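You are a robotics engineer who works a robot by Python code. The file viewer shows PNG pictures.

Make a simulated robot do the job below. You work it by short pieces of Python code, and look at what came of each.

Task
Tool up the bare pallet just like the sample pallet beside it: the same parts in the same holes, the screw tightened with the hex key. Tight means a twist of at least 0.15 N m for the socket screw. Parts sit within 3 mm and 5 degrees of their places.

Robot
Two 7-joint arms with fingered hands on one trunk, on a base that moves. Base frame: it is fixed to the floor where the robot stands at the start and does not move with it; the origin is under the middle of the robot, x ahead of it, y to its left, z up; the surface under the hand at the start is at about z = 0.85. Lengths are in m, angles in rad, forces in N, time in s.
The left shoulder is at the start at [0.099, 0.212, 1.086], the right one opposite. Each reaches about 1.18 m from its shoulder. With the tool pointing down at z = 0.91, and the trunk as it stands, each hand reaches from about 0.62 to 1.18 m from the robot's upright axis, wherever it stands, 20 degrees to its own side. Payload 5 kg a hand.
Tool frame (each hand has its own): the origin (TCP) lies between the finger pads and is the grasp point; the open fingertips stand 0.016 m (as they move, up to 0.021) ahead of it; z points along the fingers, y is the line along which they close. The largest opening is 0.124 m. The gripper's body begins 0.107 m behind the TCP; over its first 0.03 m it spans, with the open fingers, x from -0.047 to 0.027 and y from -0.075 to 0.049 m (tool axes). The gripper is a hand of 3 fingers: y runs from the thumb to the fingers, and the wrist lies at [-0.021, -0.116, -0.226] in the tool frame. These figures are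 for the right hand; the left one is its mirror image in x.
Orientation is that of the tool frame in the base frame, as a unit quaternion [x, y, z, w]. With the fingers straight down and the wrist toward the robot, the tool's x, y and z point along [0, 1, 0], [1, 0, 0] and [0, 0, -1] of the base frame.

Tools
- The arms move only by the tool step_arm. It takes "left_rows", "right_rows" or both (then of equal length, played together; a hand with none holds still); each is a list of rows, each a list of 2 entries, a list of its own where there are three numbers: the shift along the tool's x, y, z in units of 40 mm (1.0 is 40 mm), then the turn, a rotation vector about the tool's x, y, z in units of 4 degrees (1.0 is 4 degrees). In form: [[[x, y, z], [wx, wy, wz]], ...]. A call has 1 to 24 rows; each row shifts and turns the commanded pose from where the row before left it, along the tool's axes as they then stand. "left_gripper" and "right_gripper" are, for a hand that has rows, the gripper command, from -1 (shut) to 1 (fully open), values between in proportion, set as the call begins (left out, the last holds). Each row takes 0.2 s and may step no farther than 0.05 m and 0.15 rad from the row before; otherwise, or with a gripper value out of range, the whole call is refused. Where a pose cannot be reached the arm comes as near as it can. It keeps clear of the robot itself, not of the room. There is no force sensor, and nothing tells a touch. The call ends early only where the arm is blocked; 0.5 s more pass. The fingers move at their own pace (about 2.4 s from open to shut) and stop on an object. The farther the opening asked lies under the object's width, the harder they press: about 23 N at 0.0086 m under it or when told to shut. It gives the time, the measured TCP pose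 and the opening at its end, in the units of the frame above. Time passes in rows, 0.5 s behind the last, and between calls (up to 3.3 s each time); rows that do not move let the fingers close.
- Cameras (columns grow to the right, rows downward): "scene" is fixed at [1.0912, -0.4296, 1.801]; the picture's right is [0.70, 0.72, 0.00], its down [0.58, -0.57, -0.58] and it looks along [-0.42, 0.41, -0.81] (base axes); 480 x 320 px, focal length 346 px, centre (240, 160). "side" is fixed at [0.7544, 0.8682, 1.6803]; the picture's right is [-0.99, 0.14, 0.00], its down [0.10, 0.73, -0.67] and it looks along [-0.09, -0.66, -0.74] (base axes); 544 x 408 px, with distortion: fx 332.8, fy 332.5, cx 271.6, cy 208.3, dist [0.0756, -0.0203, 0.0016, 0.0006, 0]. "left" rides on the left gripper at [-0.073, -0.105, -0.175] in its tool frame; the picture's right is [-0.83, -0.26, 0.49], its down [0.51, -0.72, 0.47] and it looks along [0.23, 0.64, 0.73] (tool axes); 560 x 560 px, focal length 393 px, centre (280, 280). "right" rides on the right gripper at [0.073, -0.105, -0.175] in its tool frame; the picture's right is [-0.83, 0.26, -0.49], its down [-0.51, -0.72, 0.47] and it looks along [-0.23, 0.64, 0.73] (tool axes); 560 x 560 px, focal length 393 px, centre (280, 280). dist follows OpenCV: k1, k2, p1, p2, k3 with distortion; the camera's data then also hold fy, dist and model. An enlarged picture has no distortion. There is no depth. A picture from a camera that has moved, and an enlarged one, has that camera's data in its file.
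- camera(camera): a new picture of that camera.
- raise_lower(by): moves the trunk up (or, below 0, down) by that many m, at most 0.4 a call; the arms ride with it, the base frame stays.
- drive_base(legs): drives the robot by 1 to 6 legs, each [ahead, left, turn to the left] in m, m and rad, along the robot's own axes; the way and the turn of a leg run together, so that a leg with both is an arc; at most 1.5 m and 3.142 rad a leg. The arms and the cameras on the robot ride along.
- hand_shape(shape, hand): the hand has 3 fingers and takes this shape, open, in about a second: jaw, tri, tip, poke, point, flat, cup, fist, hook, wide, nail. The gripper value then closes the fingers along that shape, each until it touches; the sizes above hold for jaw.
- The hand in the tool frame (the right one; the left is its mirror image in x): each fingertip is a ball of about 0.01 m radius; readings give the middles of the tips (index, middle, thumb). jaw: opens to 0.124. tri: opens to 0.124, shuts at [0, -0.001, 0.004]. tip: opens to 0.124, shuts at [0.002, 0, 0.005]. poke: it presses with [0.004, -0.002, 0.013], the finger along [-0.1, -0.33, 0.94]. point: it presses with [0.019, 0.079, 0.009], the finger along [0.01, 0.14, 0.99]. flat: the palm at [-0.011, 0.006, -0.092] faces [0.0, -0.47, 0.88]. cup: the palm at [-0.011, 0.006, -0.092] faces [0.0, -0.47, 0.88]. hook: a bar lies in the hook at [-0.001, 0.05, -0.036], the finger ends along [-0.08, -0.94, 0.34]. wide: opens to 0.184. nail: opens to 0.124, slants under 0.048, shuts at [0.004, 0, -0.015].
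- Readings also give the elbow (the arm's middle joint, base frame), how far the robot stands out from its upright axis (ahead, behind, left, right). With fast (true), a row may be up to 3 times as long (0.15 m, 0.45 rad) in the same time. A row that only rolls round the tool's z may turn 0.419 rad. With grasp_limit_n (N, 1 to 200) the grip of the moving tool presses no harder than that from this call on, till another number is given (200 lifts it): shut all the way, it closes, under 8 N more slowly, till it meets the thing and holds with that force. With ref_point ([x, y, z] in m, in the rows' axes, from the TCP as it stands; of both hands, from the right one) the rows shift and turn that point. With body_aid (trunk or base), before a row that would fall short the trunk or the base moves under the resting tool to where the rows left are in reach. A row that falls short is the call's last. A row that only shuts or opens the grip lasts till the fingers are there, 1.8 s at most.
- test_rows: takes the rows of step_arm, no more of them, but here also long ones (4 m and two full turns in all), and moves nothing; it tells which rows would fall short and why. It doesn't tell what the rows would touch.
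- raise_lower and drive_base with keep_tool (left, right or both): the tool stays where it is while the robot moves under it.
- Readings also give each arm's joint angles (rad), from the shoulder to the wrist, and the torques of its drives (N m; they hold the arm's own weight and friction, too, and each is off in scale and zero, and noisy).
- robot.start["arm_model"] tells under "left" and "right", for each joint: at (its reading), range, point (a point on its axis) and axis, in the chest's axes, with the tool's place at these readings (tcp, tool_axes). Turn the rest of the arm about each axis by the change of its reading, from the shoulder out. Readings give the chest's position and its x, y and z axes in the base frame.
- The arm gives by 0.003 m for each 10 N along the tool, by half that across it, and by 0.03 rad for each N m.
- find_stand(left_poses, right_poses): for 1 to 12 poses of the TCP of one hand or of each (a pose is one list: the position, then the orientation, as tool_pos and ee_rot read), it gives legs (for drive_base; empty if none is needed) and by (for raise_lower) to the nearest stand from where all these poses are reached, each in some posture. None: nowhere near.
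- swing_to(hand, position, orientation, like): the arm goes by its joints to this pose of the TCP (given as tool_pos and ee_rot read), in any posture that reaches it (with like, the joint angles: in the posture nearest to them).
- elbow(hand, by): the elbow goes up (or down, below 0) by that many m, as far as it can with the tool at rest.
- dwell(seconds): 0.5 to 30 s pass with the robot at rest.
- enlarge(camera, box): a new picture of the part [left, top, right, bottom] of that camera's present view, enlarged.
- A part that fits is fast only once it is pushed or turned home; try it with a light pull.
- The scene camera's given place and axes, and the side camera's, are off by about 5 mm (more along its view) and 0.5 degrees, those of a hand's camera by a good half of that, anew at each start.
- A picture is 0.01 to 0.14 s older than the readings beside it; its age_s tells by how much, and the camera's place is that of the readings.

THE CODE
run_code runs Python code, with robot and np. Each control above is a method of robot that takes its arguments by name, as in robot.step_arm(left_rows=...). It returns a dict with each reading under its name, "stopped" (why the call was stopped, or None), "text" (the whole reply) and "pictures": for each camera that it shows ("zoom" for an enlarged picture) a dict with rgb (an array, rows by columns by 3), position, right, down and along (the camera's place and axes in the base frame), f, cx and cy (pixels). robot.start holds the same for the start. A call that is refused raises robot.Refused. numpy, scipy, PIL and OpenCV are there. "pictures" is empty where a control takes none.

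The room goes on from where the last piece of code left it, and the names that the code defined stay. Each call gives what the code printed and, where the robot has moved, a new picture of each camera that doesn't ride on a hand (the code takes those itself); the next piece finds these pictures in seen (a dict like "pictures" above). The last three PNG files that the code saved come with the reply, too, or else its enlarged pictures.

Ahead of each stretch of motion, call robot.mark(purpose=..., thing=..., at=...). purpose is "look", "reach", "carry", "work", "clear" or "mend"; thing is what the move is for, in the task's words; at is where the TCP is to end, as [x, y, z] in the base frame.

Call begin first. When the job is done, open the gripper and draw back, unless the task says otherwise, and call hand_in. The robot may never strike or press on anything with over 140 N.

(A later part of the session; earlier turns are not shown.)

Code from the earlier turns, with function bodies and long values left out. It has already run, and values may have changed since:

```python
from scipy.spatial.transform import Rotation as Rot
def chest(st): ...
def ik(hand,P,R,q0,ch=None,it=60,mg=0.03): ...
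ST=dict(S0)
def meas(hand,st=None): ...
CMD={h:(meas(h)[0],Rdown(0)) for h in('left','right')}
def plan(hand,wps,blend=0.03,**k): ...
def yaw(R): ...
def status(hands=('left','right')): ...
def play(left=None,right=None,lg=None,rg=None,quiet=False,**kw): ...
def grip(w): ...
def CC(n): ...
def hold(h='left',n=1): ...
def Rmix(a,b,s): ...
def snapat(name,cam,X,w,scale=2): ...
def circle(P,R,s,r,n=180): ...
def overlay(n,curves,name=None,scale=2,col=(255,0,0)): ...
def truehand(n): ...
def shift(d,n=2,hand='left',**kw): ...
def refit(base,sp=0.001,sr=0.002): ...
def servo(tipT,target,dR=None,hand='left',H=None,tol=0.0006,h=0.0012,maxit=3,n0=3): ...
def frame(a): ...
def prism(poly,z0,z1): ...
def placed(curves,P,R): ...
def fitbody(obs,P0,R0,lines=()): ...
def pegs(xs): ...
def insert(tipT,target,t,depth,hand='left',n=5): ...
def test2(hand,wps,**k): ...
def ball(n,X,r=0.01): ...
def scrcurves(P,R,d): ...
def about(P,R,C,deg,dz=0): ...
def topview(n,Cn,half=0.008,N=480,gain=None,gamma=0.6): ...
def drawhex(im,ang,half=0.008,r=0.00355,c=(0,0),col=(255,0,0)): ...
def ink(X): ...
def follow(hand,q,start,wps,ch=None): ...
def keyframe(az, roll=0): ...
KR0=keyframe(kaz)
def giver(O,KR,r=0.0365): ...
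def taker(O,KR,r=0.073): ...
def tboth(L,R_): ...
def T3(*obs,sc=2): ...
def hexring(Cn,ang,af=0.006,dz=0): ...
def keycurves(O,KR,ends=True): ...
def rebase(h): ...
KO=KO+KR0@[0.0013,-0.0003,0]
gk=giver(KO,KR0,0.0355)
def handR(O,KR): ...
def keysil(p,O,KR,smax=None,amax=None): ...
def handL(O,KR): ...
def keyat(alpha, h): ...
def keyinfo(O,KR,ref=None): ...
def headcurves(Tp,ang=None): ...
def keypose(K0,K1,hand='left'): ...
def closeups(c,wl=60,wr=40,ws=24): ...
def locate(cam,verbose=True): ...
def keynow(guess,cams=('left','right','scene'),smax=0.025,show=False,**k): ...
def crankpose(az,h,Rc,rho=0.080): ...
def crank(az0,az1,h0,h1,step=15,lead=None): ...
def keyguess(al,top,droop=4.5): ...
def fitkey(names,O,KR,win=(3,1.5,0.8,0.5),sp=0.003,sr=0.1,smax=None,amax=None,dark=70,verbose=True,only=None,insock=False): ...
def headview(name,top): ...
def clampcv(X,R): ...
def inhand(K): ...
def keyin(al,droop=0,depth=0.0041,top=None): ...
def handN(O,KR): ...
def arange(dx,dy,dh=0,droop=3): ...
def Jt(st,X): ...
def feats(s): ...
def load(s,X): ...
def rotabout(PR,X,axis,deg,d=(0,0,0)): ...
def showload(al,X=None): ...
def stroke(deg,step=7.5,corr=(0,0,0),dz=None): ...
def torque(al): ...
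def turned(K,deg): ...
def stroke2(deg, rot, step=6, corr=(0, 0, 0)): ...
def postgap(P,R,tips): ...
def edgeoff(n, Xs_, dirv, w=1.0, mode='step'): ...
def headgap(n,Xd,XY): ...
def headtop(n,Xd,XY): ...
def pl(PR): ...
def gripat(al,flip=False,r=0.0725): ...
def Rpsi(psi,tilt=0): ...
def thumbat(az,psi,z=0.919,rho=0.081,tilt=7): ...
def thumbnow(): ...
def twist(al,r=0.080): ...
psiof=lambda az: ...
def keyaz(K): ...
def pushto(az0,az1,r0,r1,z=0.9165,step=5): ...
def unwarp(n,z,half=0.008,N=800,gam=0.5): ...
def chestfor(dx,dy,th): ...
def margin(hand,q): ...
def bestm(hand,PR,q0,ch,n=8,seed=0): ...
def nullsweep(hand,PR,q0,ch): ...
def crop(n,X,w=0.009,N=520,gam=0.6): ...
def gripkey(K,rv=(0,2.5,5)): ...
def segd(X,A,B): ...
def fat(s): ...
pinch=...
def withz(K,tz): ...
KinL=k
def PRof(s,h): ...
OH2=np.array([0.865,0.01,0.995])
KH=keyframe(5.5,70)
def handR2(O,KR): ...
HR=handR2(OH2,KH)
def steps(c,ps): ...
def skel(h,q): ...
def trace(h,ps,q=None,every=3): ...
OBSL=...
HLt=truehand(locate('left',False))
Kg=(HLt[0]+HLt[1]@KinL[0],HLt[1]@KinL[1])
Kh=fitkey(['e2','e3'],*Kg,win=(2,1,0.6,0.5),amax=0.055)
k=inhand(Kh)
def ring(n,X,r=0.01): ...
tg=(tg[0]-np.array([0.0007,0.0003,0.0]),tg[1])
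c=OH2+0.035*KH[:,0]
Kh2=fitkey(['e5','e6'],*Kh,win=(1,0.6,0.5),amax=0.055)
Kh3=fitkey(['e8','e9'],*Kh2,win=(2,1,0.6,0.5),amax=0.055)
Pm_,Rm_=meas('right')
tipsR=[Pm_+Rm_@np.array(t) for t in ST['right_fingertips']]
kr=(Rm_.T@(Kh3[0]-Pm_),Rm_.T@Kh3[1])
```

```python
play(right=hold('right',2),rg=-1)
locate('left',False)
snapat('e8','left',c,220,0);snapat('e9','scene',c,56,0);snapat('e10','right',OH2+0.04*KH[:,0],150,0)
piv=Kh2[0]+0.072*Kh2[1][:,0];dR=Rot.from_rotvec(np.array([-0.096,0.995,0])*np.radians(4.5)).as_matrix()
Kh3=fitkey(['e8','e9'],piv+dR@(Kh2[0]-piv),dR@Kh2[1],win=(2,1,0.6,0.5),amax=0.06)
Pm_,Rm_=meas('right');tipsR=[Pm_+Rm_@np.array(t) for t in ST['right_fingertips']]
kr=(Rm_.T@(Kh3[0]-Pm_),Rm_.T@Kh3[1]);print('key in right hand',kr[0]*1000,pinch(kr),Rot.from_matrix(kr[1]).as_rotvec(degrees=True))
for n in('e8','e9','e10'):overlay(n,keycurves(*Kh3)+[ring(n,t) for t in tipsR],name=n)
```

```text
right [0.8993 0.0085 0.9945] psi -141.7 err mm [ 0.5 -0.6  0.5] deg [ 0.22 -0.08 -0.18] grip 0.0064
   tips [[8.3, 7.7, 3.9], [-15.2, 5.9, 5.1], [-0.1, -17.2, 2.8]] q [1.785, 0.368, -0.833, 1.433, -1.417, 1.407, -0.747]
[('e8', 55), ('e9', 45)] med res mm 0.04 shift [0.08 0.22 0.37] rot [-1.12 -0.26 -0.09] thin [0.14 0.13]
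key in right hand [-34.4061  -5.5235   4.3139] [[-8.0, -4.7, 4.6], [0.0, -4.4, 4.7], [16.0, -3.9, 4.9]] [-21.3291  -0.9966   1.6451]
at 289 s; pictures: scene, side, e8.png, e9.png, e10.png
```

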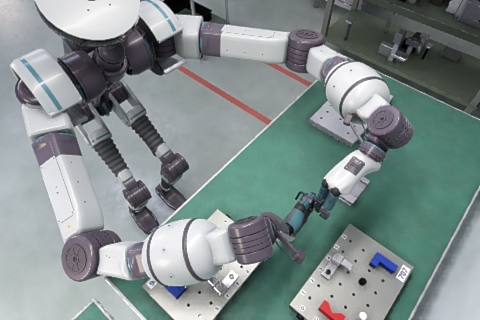

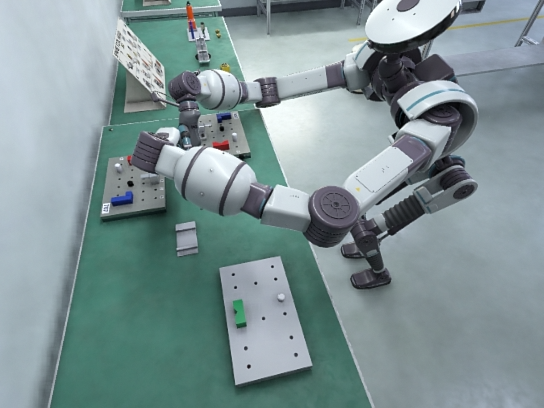

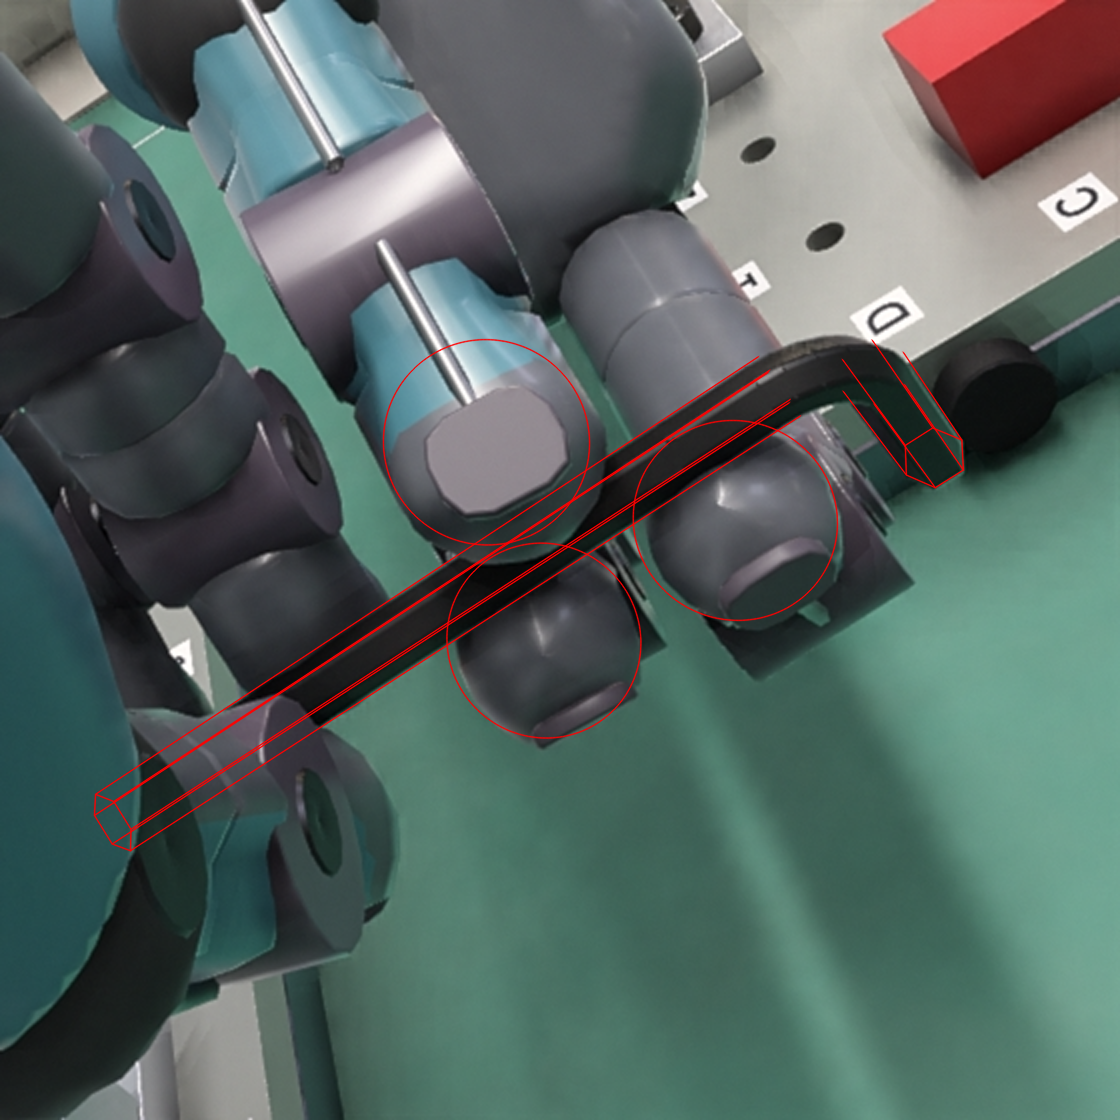

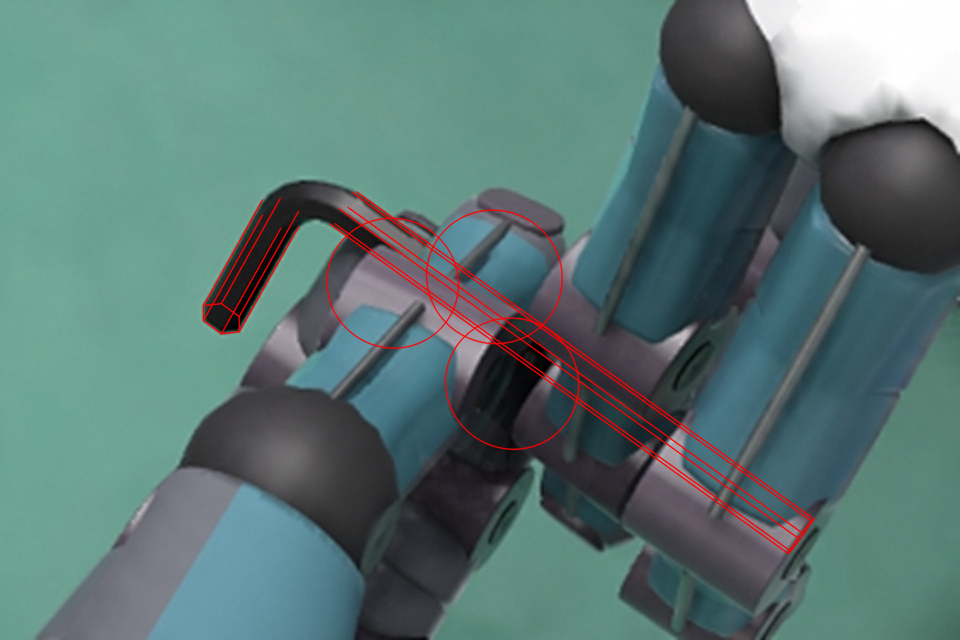

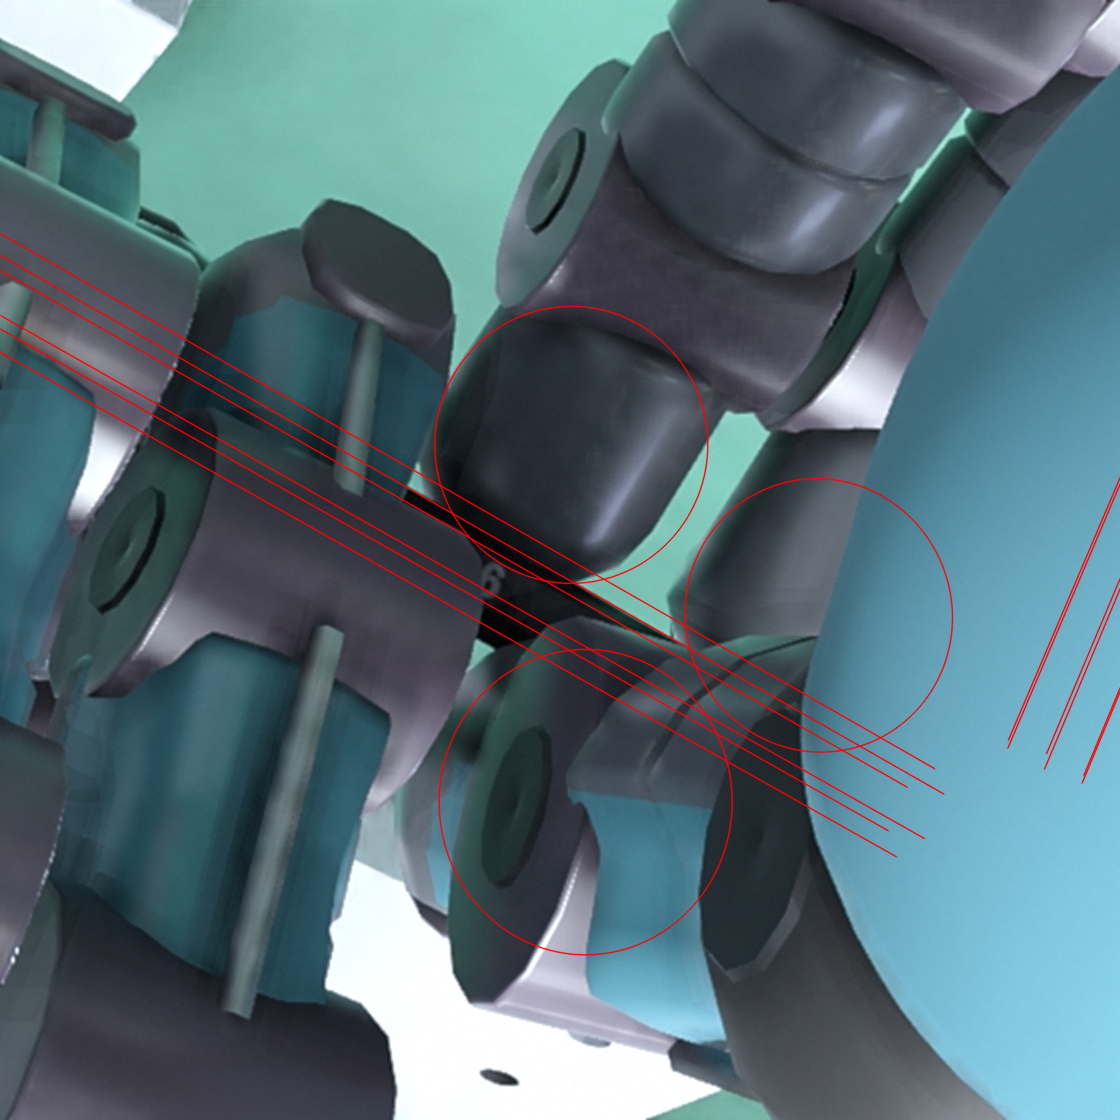

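```python
P,R=CMD['left']
robot.mark(purpose='clear',thing='hex key',at=(P+0.010*R[:,0]).tolist())
play(left=hold('left',3)+plan('left',[(P+0.010*R[:,0]-0.003*R[:,2],R)],n=2),lg=grip(0.026));status(['right'])
locate('left',False)
snapat('e11','left',c,220,0);snapat('e12','scene',c,56,0);snapat('e13','right',OH2+0.04*KH[:,0],150,0)
Kh4=fitkey(['e11','e12'],*Kh3,win=(2,1,0.6,0.5))
Pm_,Rm_=meas('right');tipsR=[Pm_+Rm_@np.array(t) for t in ST['right_fingertips']]
kr=(Rm_.T@(Kh4[0]-Pm_),Rm_.T@Kh4[1]);print('key in right hand',kr[0]*1000,pinch(kr),Rot.from_matrix(kr[1]).as_rotvec(degrees=True))
for n in('e11','e12','e13'):overlay(n,keycurves(*Kh4),name=n)
```

```text
left [0.9488 0.0185 1.002 ] psi -87.1 err mm [-0.1  0.7  1.7] deg [-0.03  0.23  0.27] grip 0.0246
   tips [[-9.1, 23.2, 4.6], [15.1, 21.2, 4.7], [-0.5, -24.0, 4.0]] q [2.155, 0.693, -1.293, 1.19, 2.29, -1.274, -1.073]
right [0.8994 0.0084 0.9945] psi -143.8 err mm [ 0.6 -0.7  0.5] deg [ 0.3  -0.07 -0.01] grip 0.006
   tips [[8.3, 7.7, 3.9], [-15.1, 5.6, 4.7], [1.2, -17.1, 3.6]] q [1.785, 0.368, -0.833, 1.431, -1.417, 1.407, -0.745]
[('e11', 112), ('e12', 50)] med res mm 0.03 shift [0.65 0.24 2.55] rot [-1.96  4.   -0.61] thin [0.14 0.12]
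key in right hand [-33.8779  -8.0882   4.6689] [[-8.0, -5.4, 4.6], [0.0, -4.5, 4.6], [16.0, -2.9, 4.5]] [-22.9511  -1.0061   5.9218]
at 291 s; pictures: scene, side, e11.png, e12.png, e13.png
```

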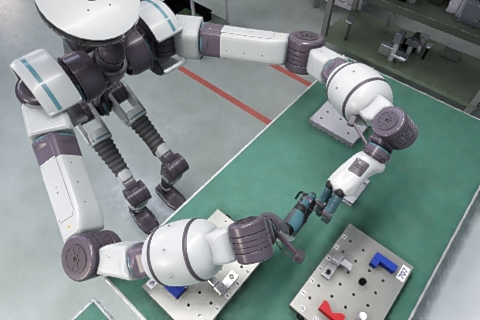

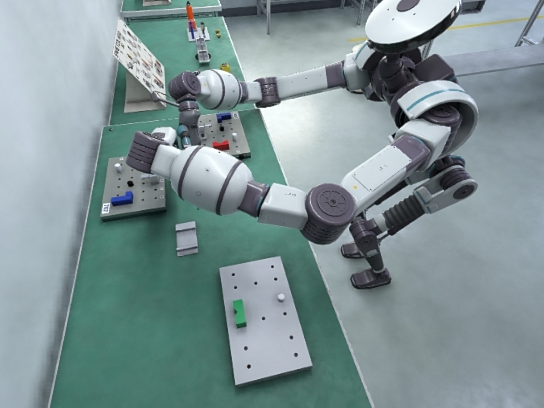

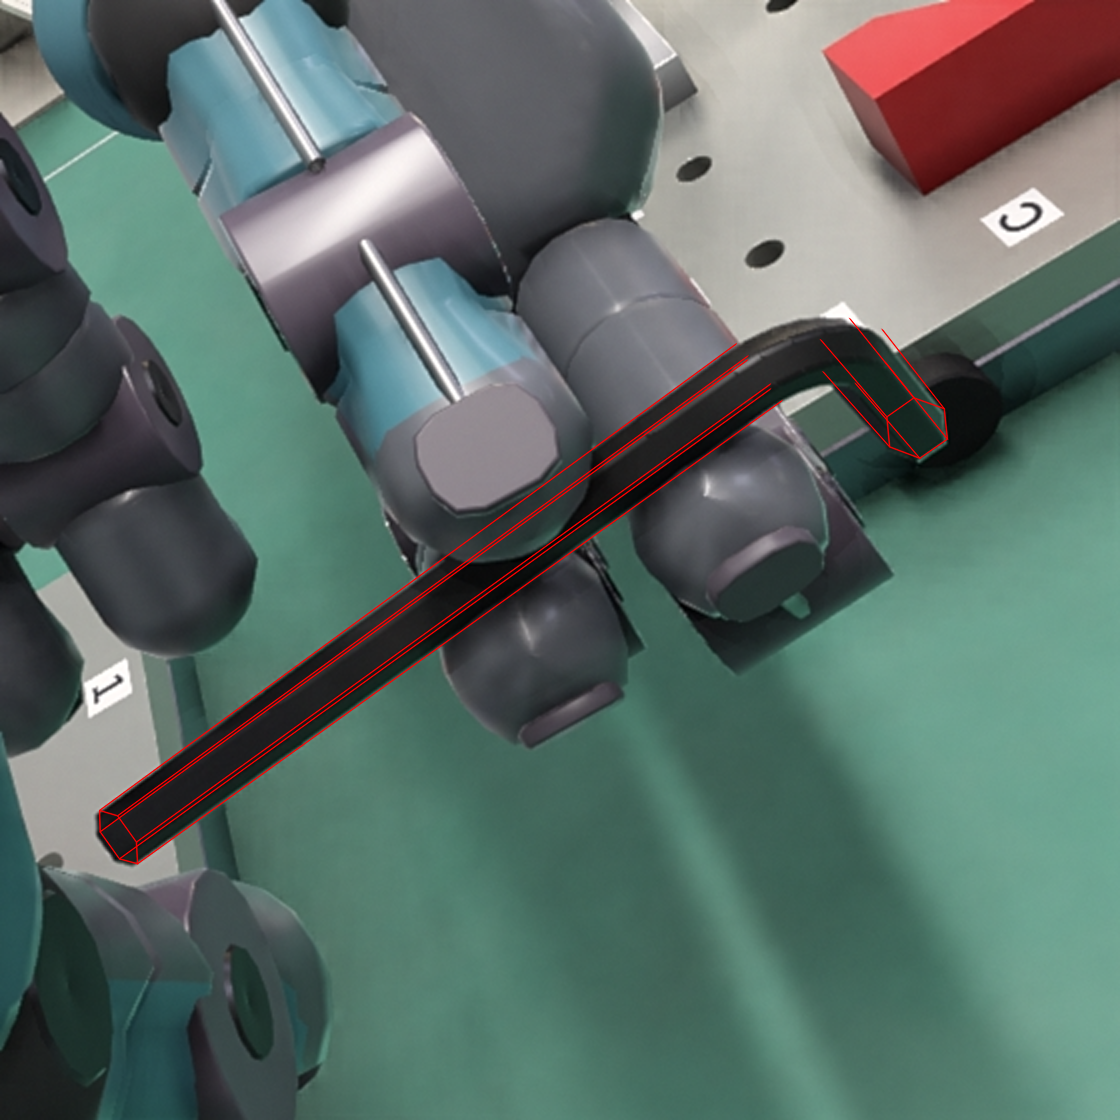

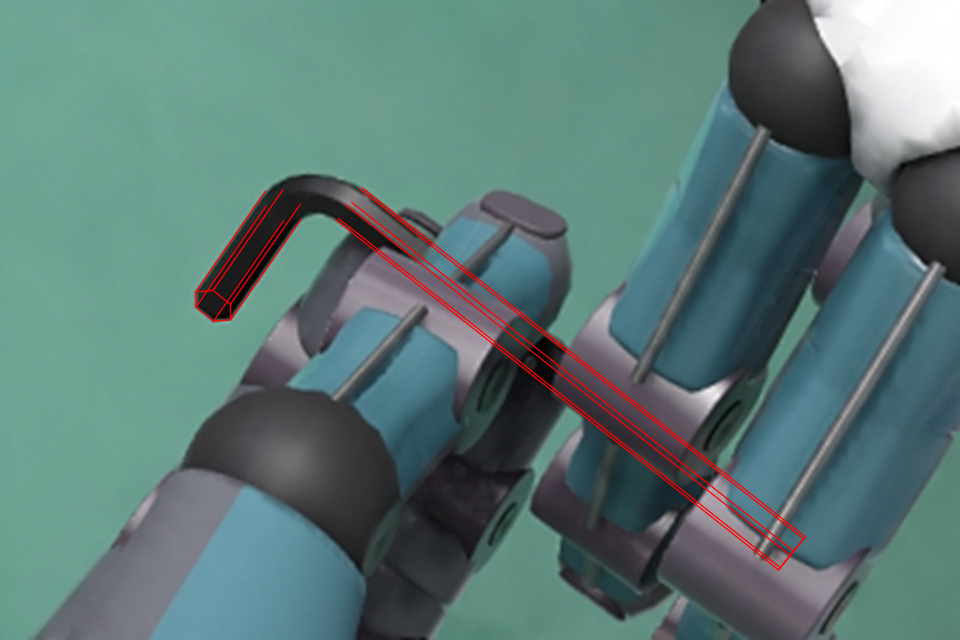

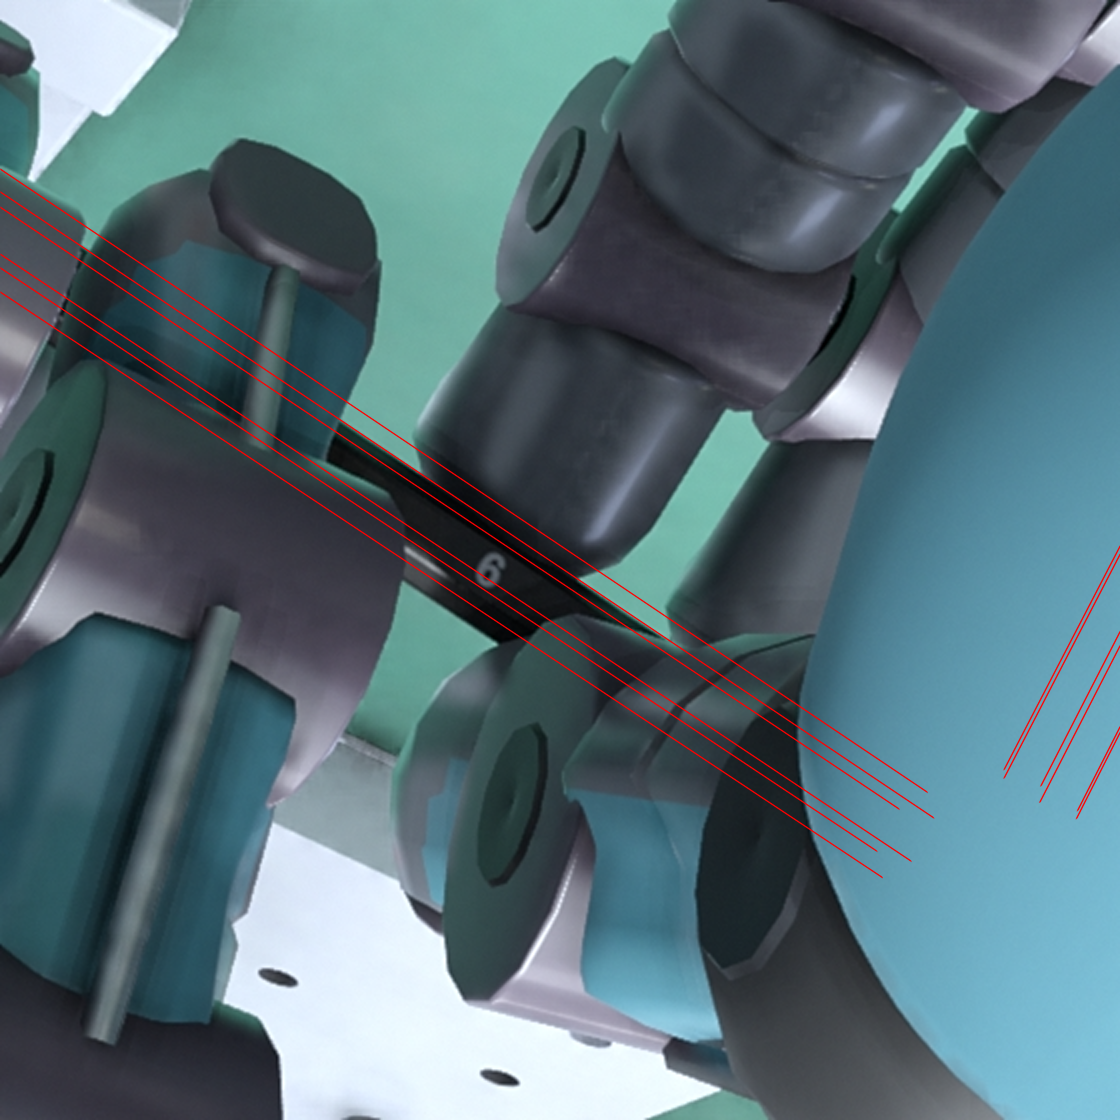

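```python
KinR3=kr
def restpose(kr,tilt=6,dz=0.0,da=0.0015):
    roll=np.degrees(np.arctan2(-kr[1][2,1],kr[1][1,1]))      # short arm's rise with the hand upright
    KR=keyframe(95.46,-(roll-tilt));O=KO+da*KR0[:,0]+[0,0,dz];R=KR@kr[1].T
    return O-R@kr[0],R
RP=restpose(kr);print(RP[0],yaw(RP[1]),RP[1][:,2],gk[0])
P,R=CMD['left'];Pr_,Rr_=CMD['right']
wl=[(P+0.02*R[:,0]-0.035*R[:,2],R),(np.array([0.95,0.20,1.03]),Rmix(R,OBSL[1],0.5)),OBSL]
Lp=plan('left',wl,blend=0.03,n=19)
above=(RP[0]+[0,0,0.016],RP[1])
Rp_=hold('right',6)+plan('right',[(RP[0]+[0,-0.03,0.075],Rmix(Rr_,RP[1],0.93)),above],blend=0.04,n=25)
Lp=Lp+[Lp[-1]]*(len(Rp_)-len(Lp));print(steps(CMD['left'],Lp),steps(CMD['right'],Rp_))
qa=np.array(ST['left_joint angles']);qb=np.array(ST['right_joint angles']);out=[];low=[]
for l,r_ in zip(Lp,Rp_):
    qa,e1=ik('left',*l,qa,chest(ST));qb,e2=ik('right',*r_,qb,chest(ST))
    out.append(round(min(np.linalg.norm(a-b)-ra-rb for a,ra in skel('left',qa) for b,rb in skel('right',qb))*1000))
    low.append(round(min((r_[0]+r_[1]@c_)[2] for c_ in([0,0,0.016],[-0.03,0.05,-0.04],[0.03,0.05,-0.04],[-0.03,0.055,-0.1],[0.03,0.055,-0.1],[-0.035,0.025,0]))*1000))
print(out,low,qa.round(2),qb.round(2))
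tboth(Lp[::2]+[Lp[-1]],Rp_[::2]+[RP])
```

```text
[0.9211 0.2164 0.8712] 11.45497755209534 [-0.1018 -0.0131 -0.9947] [0.9162 0.2154 0.8711]
(np.float64(0.0271), np.float64(0.044)) (np.float64(0.0286), np.float64(0.093))
[4, 23, 45, 63, 83, 104, 124, 141, 155, 168, 181, 195, 210, 225, 240, 255, 271, 278, 274, 265, 255, 245, 226, 208, 190, 174, 159, 141, 123, 115, 113] [940, 940, 940, 940, 940, 940, 942, 943, 942, 941, 941, 941, 941, 942, 943, 943, 941, 940, 939, 938, 937, 937, 937, 937, 937, 936, 933, 921, 896, 878, 871] [ 2.28  1.14 -1.4   1.13  2.07 -1.48 -1.05] [ 2.18 -0.16 -1.46  1.03 -2.1   1.35 -2.13]
every row is in reach
left fingertips at the last pose, as now bent (base frame): [[0.87, 0.416, 0.983], [0.891, 0.429, 0.983], [0.856, 0.462, 0.984]]
right fingertips at the last pose, as now bent (base frame): [[0.927, 0.226, 0.867], [0.93, 0.203, 0.866], [0.905, 0.214, 0.871]]
at 291 s; pictures: scene, side
```

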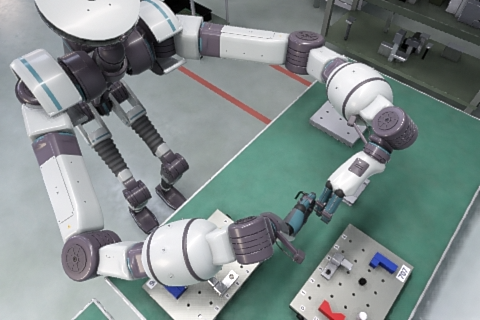

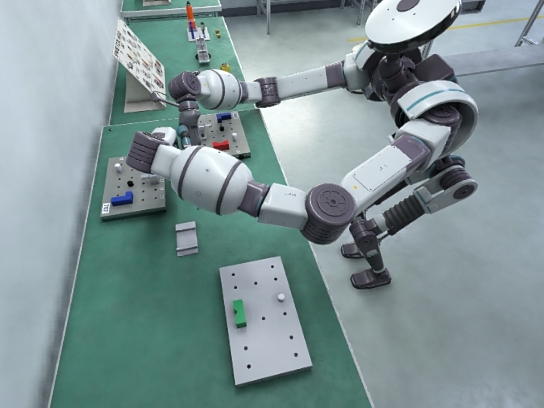

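```python
robot.mark(purpose='carry',thing='hex key',at=RP[0].tolist())
play(left=Lp,right=Rp_)
Pm_,Rm_=meas('right');Kg=(Pm_+Rm_@kr[0],Rm_@kr[1]);c=KO+0.04*KR0[:,0]+[0.005,0,0.012]
snapat('f0','left',c,150,0);snapat('f1','right',c+0.02*KR0[:,0],220,0);snapat('f2','side',c,70,0);snapat('f3','scene',c,70,0)
for n in('f0','f1','f2'):overlay(n,keycurves(*Kg)+keycurves(KO,KR0),name=n)
```

```text
left [0.8687 0.4422 0.9868] psi -61.6 err mm [ 0.1  0.7 -1.1] deg [-0.11 -0.03  0.11] grip 0.0246
   tips [[-9.1, 23.2, 4.6], [15.1, 21.2, 4.7], [-0.5, -24.0, 4.0]] q [2.244, 1.14, -1.353, 1.131, 2.044, -1.492, -1.04]
right [0.9239 0.216  0.8885] psi 11.3 err mm [ 2.8 -0.4  1.3] deg [ 0.07  0.04 -0.14] grip 0.004
   tips [[8.3, 7.7, 3.9], [-14.2, 5.2, 4.8], [0.2, -17.5, 2.8]] q [2.267, -0.162, -1.6, 1.014, -1.951, 1.272, -2.093]
at 300 s; pictures: scene, side, f0.png, f1.png, f2.png
```

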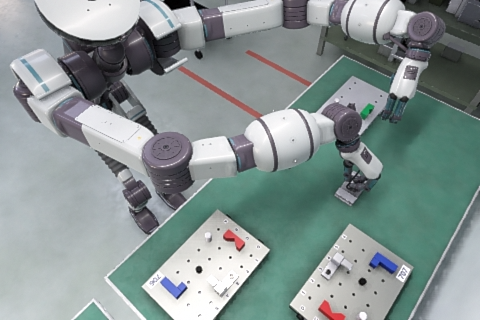

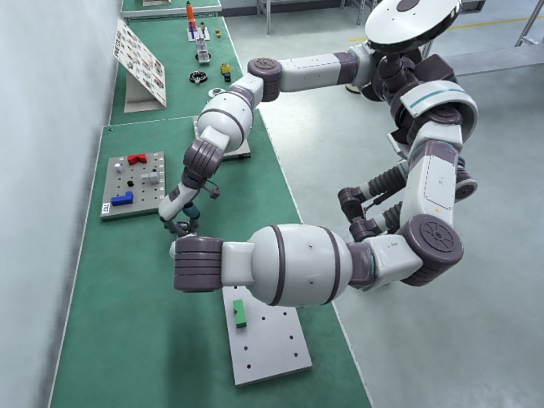

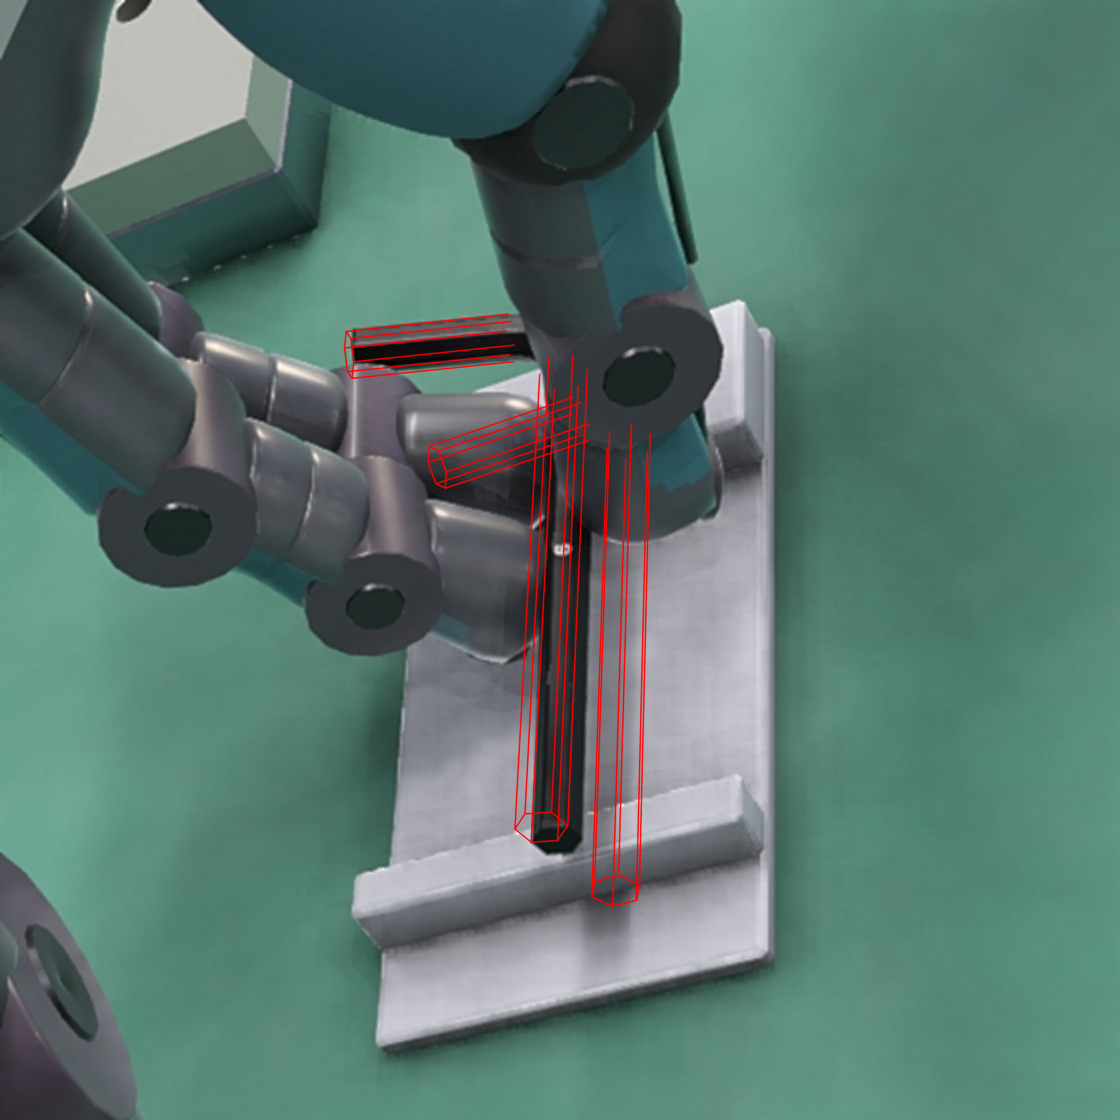

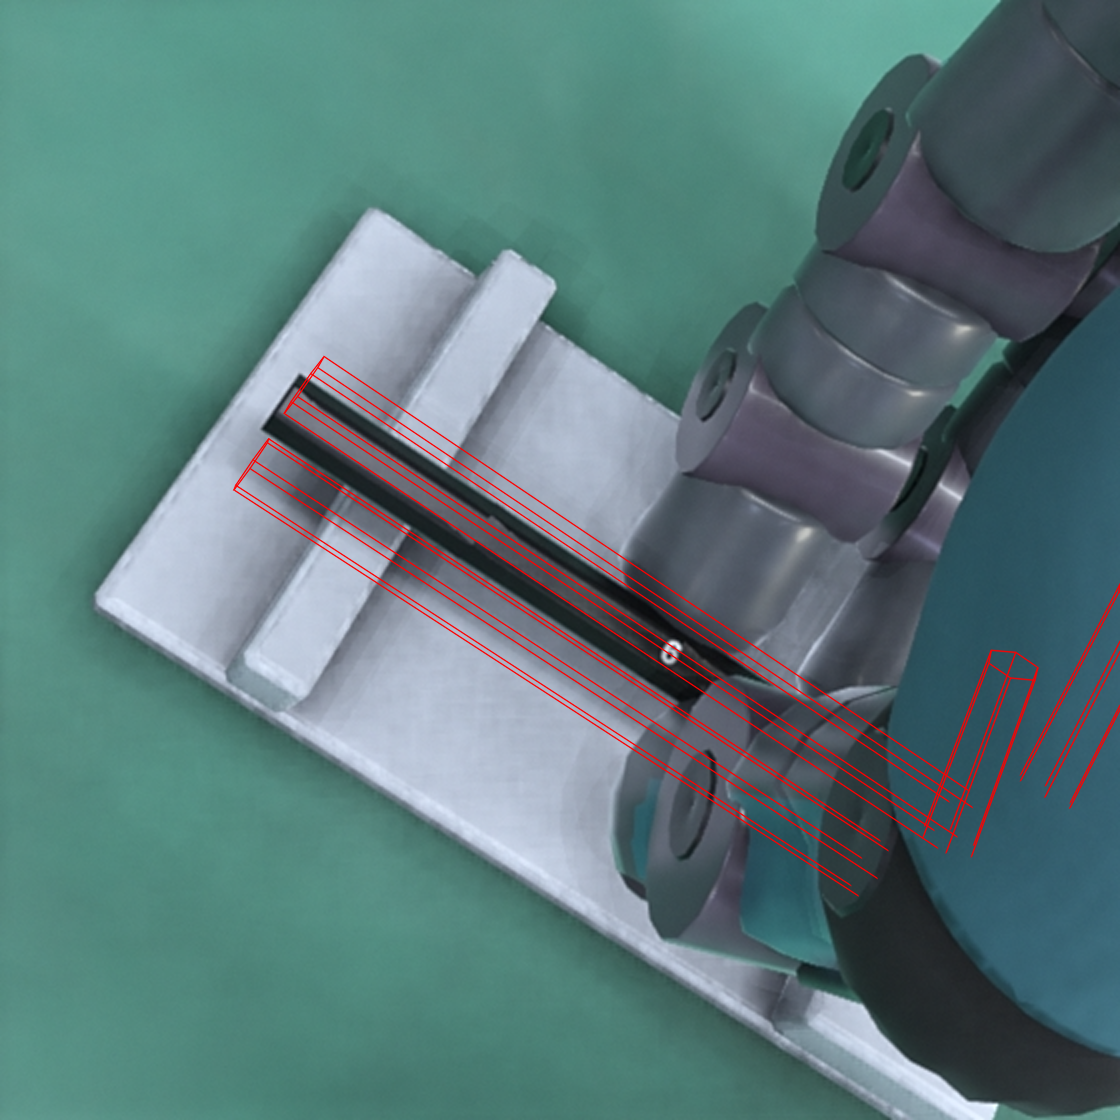

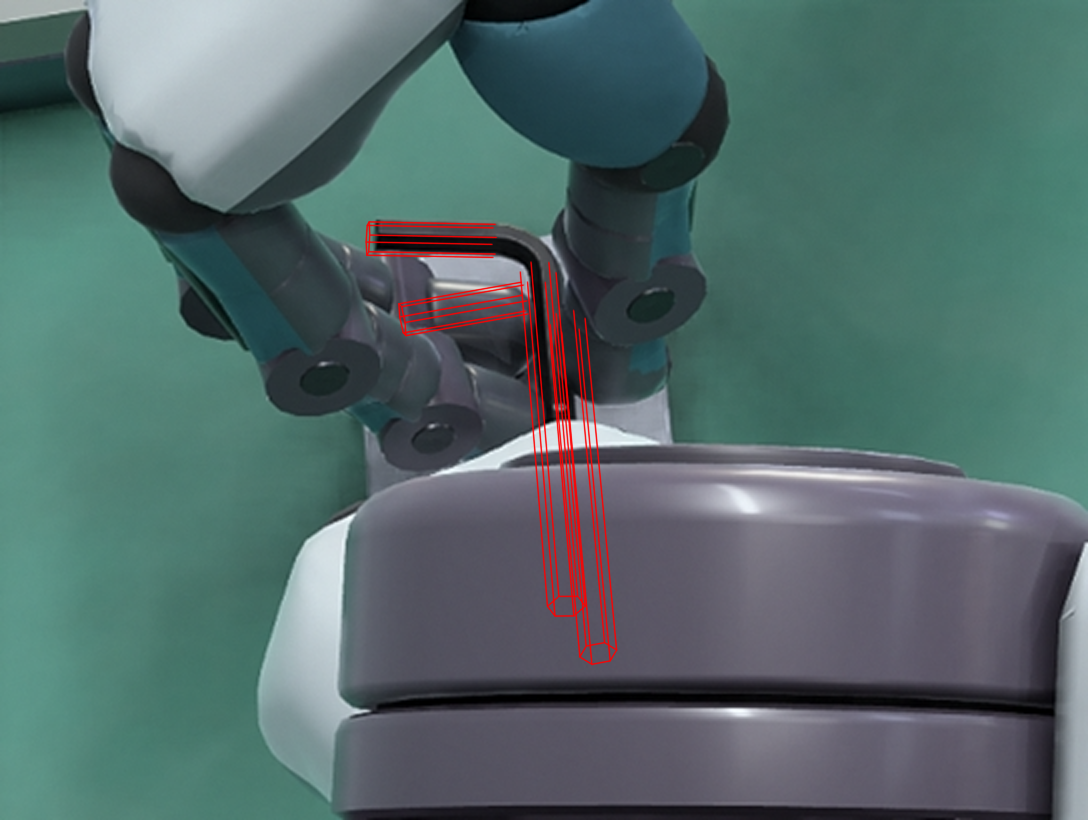

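```python
Kf=fitkey(['f0','f1','f2'],*Kg,win=(3,1.5,0.8,0.5))
a=Kf[1][:,0];print('corner-KO',((Kf[0]-KO)*1000).round(1),'az %.1f pitch %.1f roll %.1f'%(np.degrees(np.arctan2(a[1],a[0])),np.degrees(np.arcsin(a[2])),np.degrees(np.arcsin(Kf[1][2,1]))))
Kt=(KO+0.0015*KR0[:,0]+[0,0,0.0004],keyframe(95.46+0.6*(np.degrees(np.arctan2(a[1],a[0]))-95.46),-np.degrees(np.arcsin(Kf[1][2,1]))))
tg=keypose(Kf,Kt,'right');print((tg[0]-CMD['right'][0])*1000,Rot.from_matrix(tg[1]@CMD['right'][1].T).as_rotvec(degrees=True))
for n in('f0','f1'):overlay(n,keycurves(*Kf),name=n)
```

```text
[('f0', 97), ('f1', 39), ('f2', 43)] med res mm 0.04 shift [-1.52  0.33  0.09] rot [-1.86 -1.73 -0.37] thin [ 0.15 -0.56  0.28]
corner-KO [ 1.1  1.4 17.4] az 94.9 pitch -1.9 roll 18.6
[ -1.3442  -0.0073 -15.8099] [1.919  0.18   0.2123]
at 300 s; pictures: f0.png, f1.png
```

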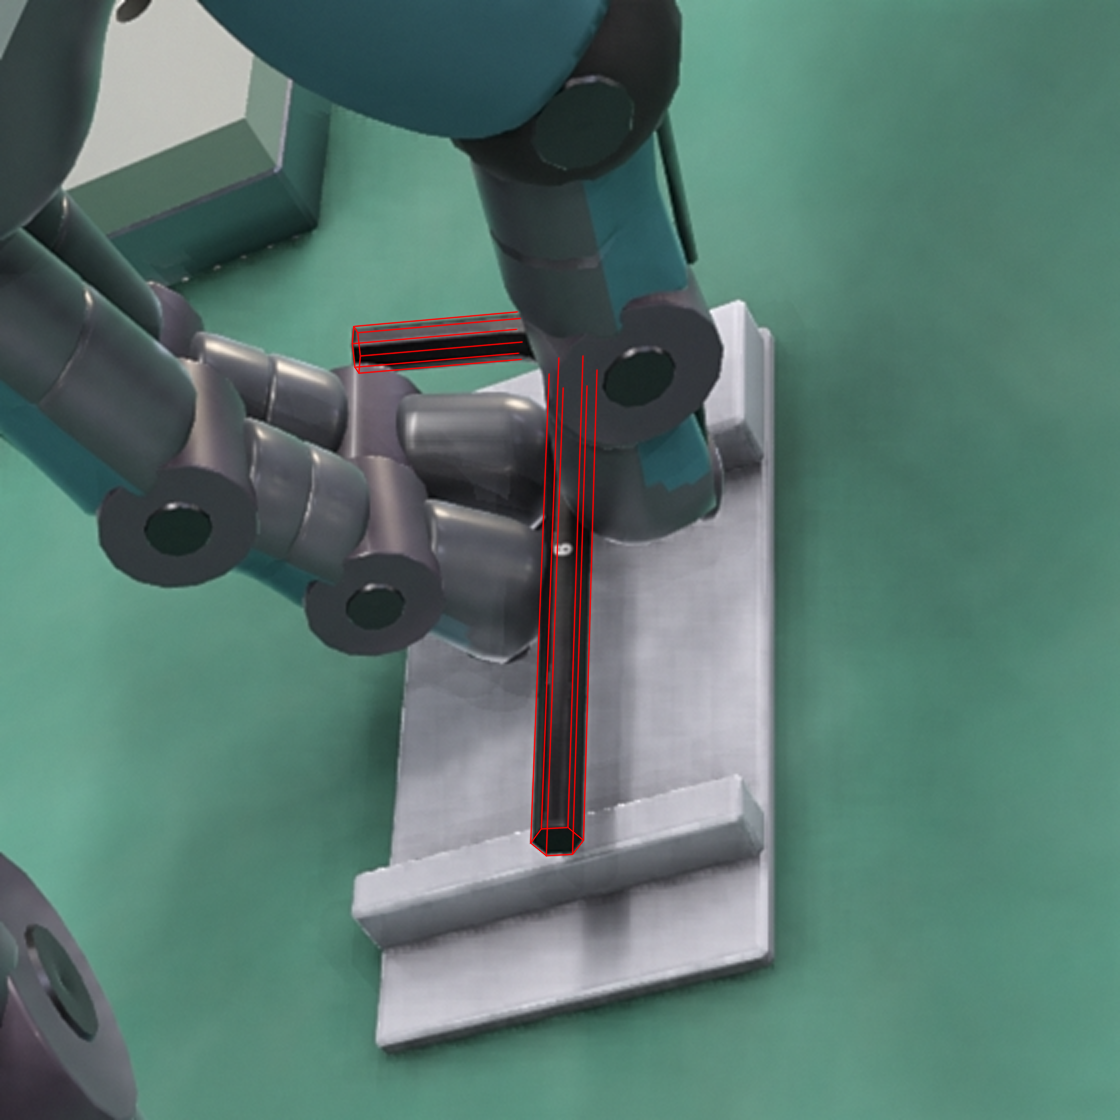

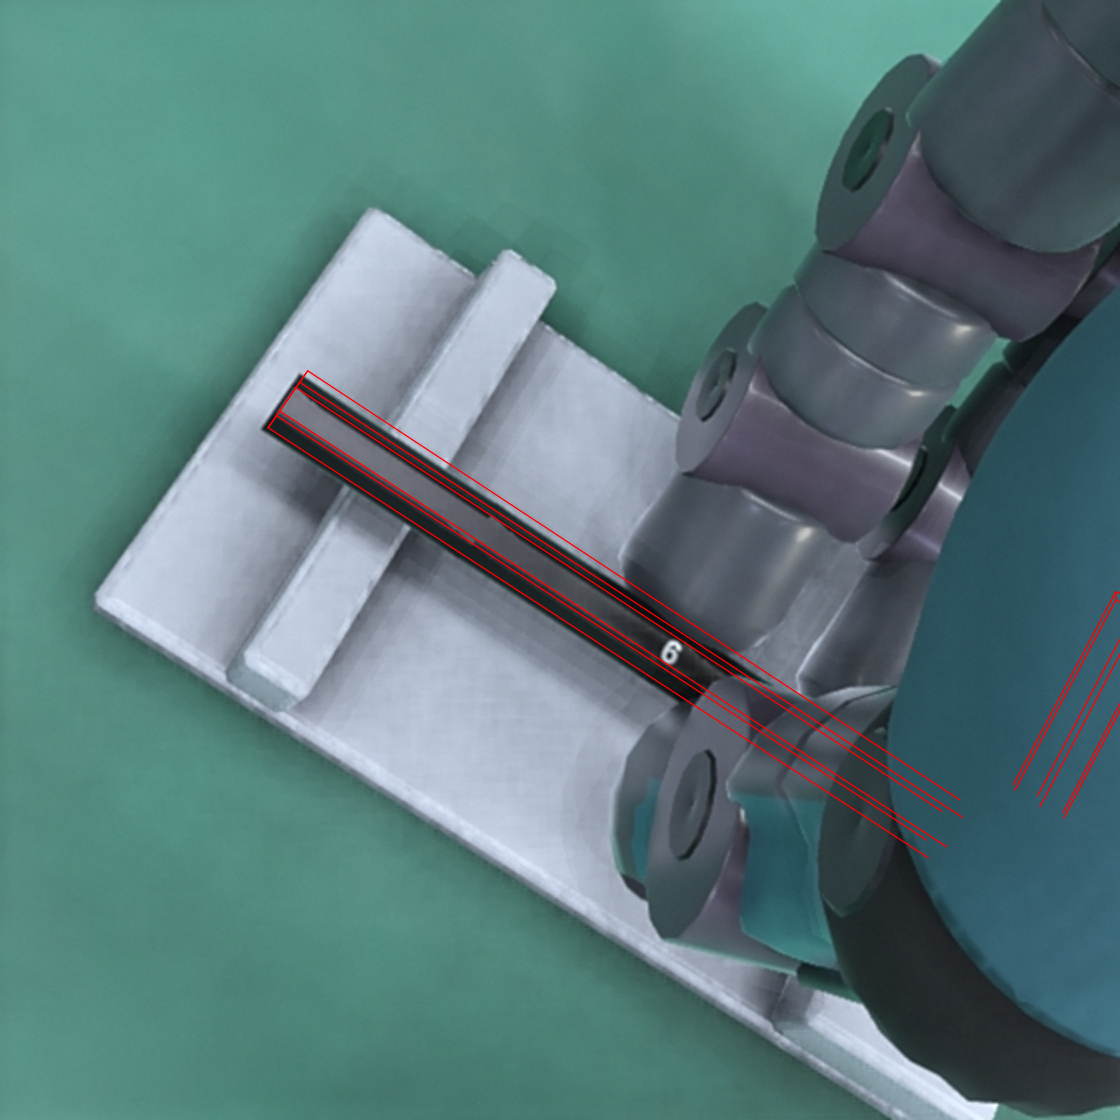

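```python
robot.mark(purpose='carry',thing='hex key',at=tg[0].tolist())
play(right=plan('right',[(tg[0]+[0,0,0.005],tg[1]),tg],blend=0.002,n=6))
snapat('f4','left',c,150,0);snapat('f5','right',c+0.02*KR0[:,0],220,0);snapat('f6','side',c,70,0)
Kf2=fitkey(['f4','f5','f6'],*Kt,win=(3,1.5,0.8,0.5))
a=Kf2[1][:,0];print('corner-KO',((Kf2[0]-KO)*1000).round(1),'az %.1f pitch %.1f roll %.1f'%(np.degrees(np.arctan2(a[1],a[0])),np.degrees(np.arcsin(a[2])),np.degrees(np.arcsin(Kf2[1][2,1]))))
for n in('f4','f5'):overlay(n,keycurves(*Kf2),name=n)
```

```text
right [0.9208 0.2149 0.8727] psi 11.4 err mm [ 1.1 -1.5  1.3] deg [-0.22 -0.13 -0.43] grip 0.004
   tips [[8.3, 7.7, 3.9], [-14.2, 5.2, 4.8], [0.2, -17.5, 2.8]] q [2.244, -0.141, -1.606, 1.051, -1.969, 1.241, -2.061]
[('f4', 73), ('f5', 73), ('f6', 31)] med res mm 0.07 shift [-1.93  0.93  0.79] rot [ 0.34 -0.93  0.07] thin [-0.08  0.26  0.34]
corner-KO [-2.1  2.4  1.2] az 95.2 pitch 0.3 roll 19.5
at 301 s; pictures: scene, side, f4.png, f5.png
```

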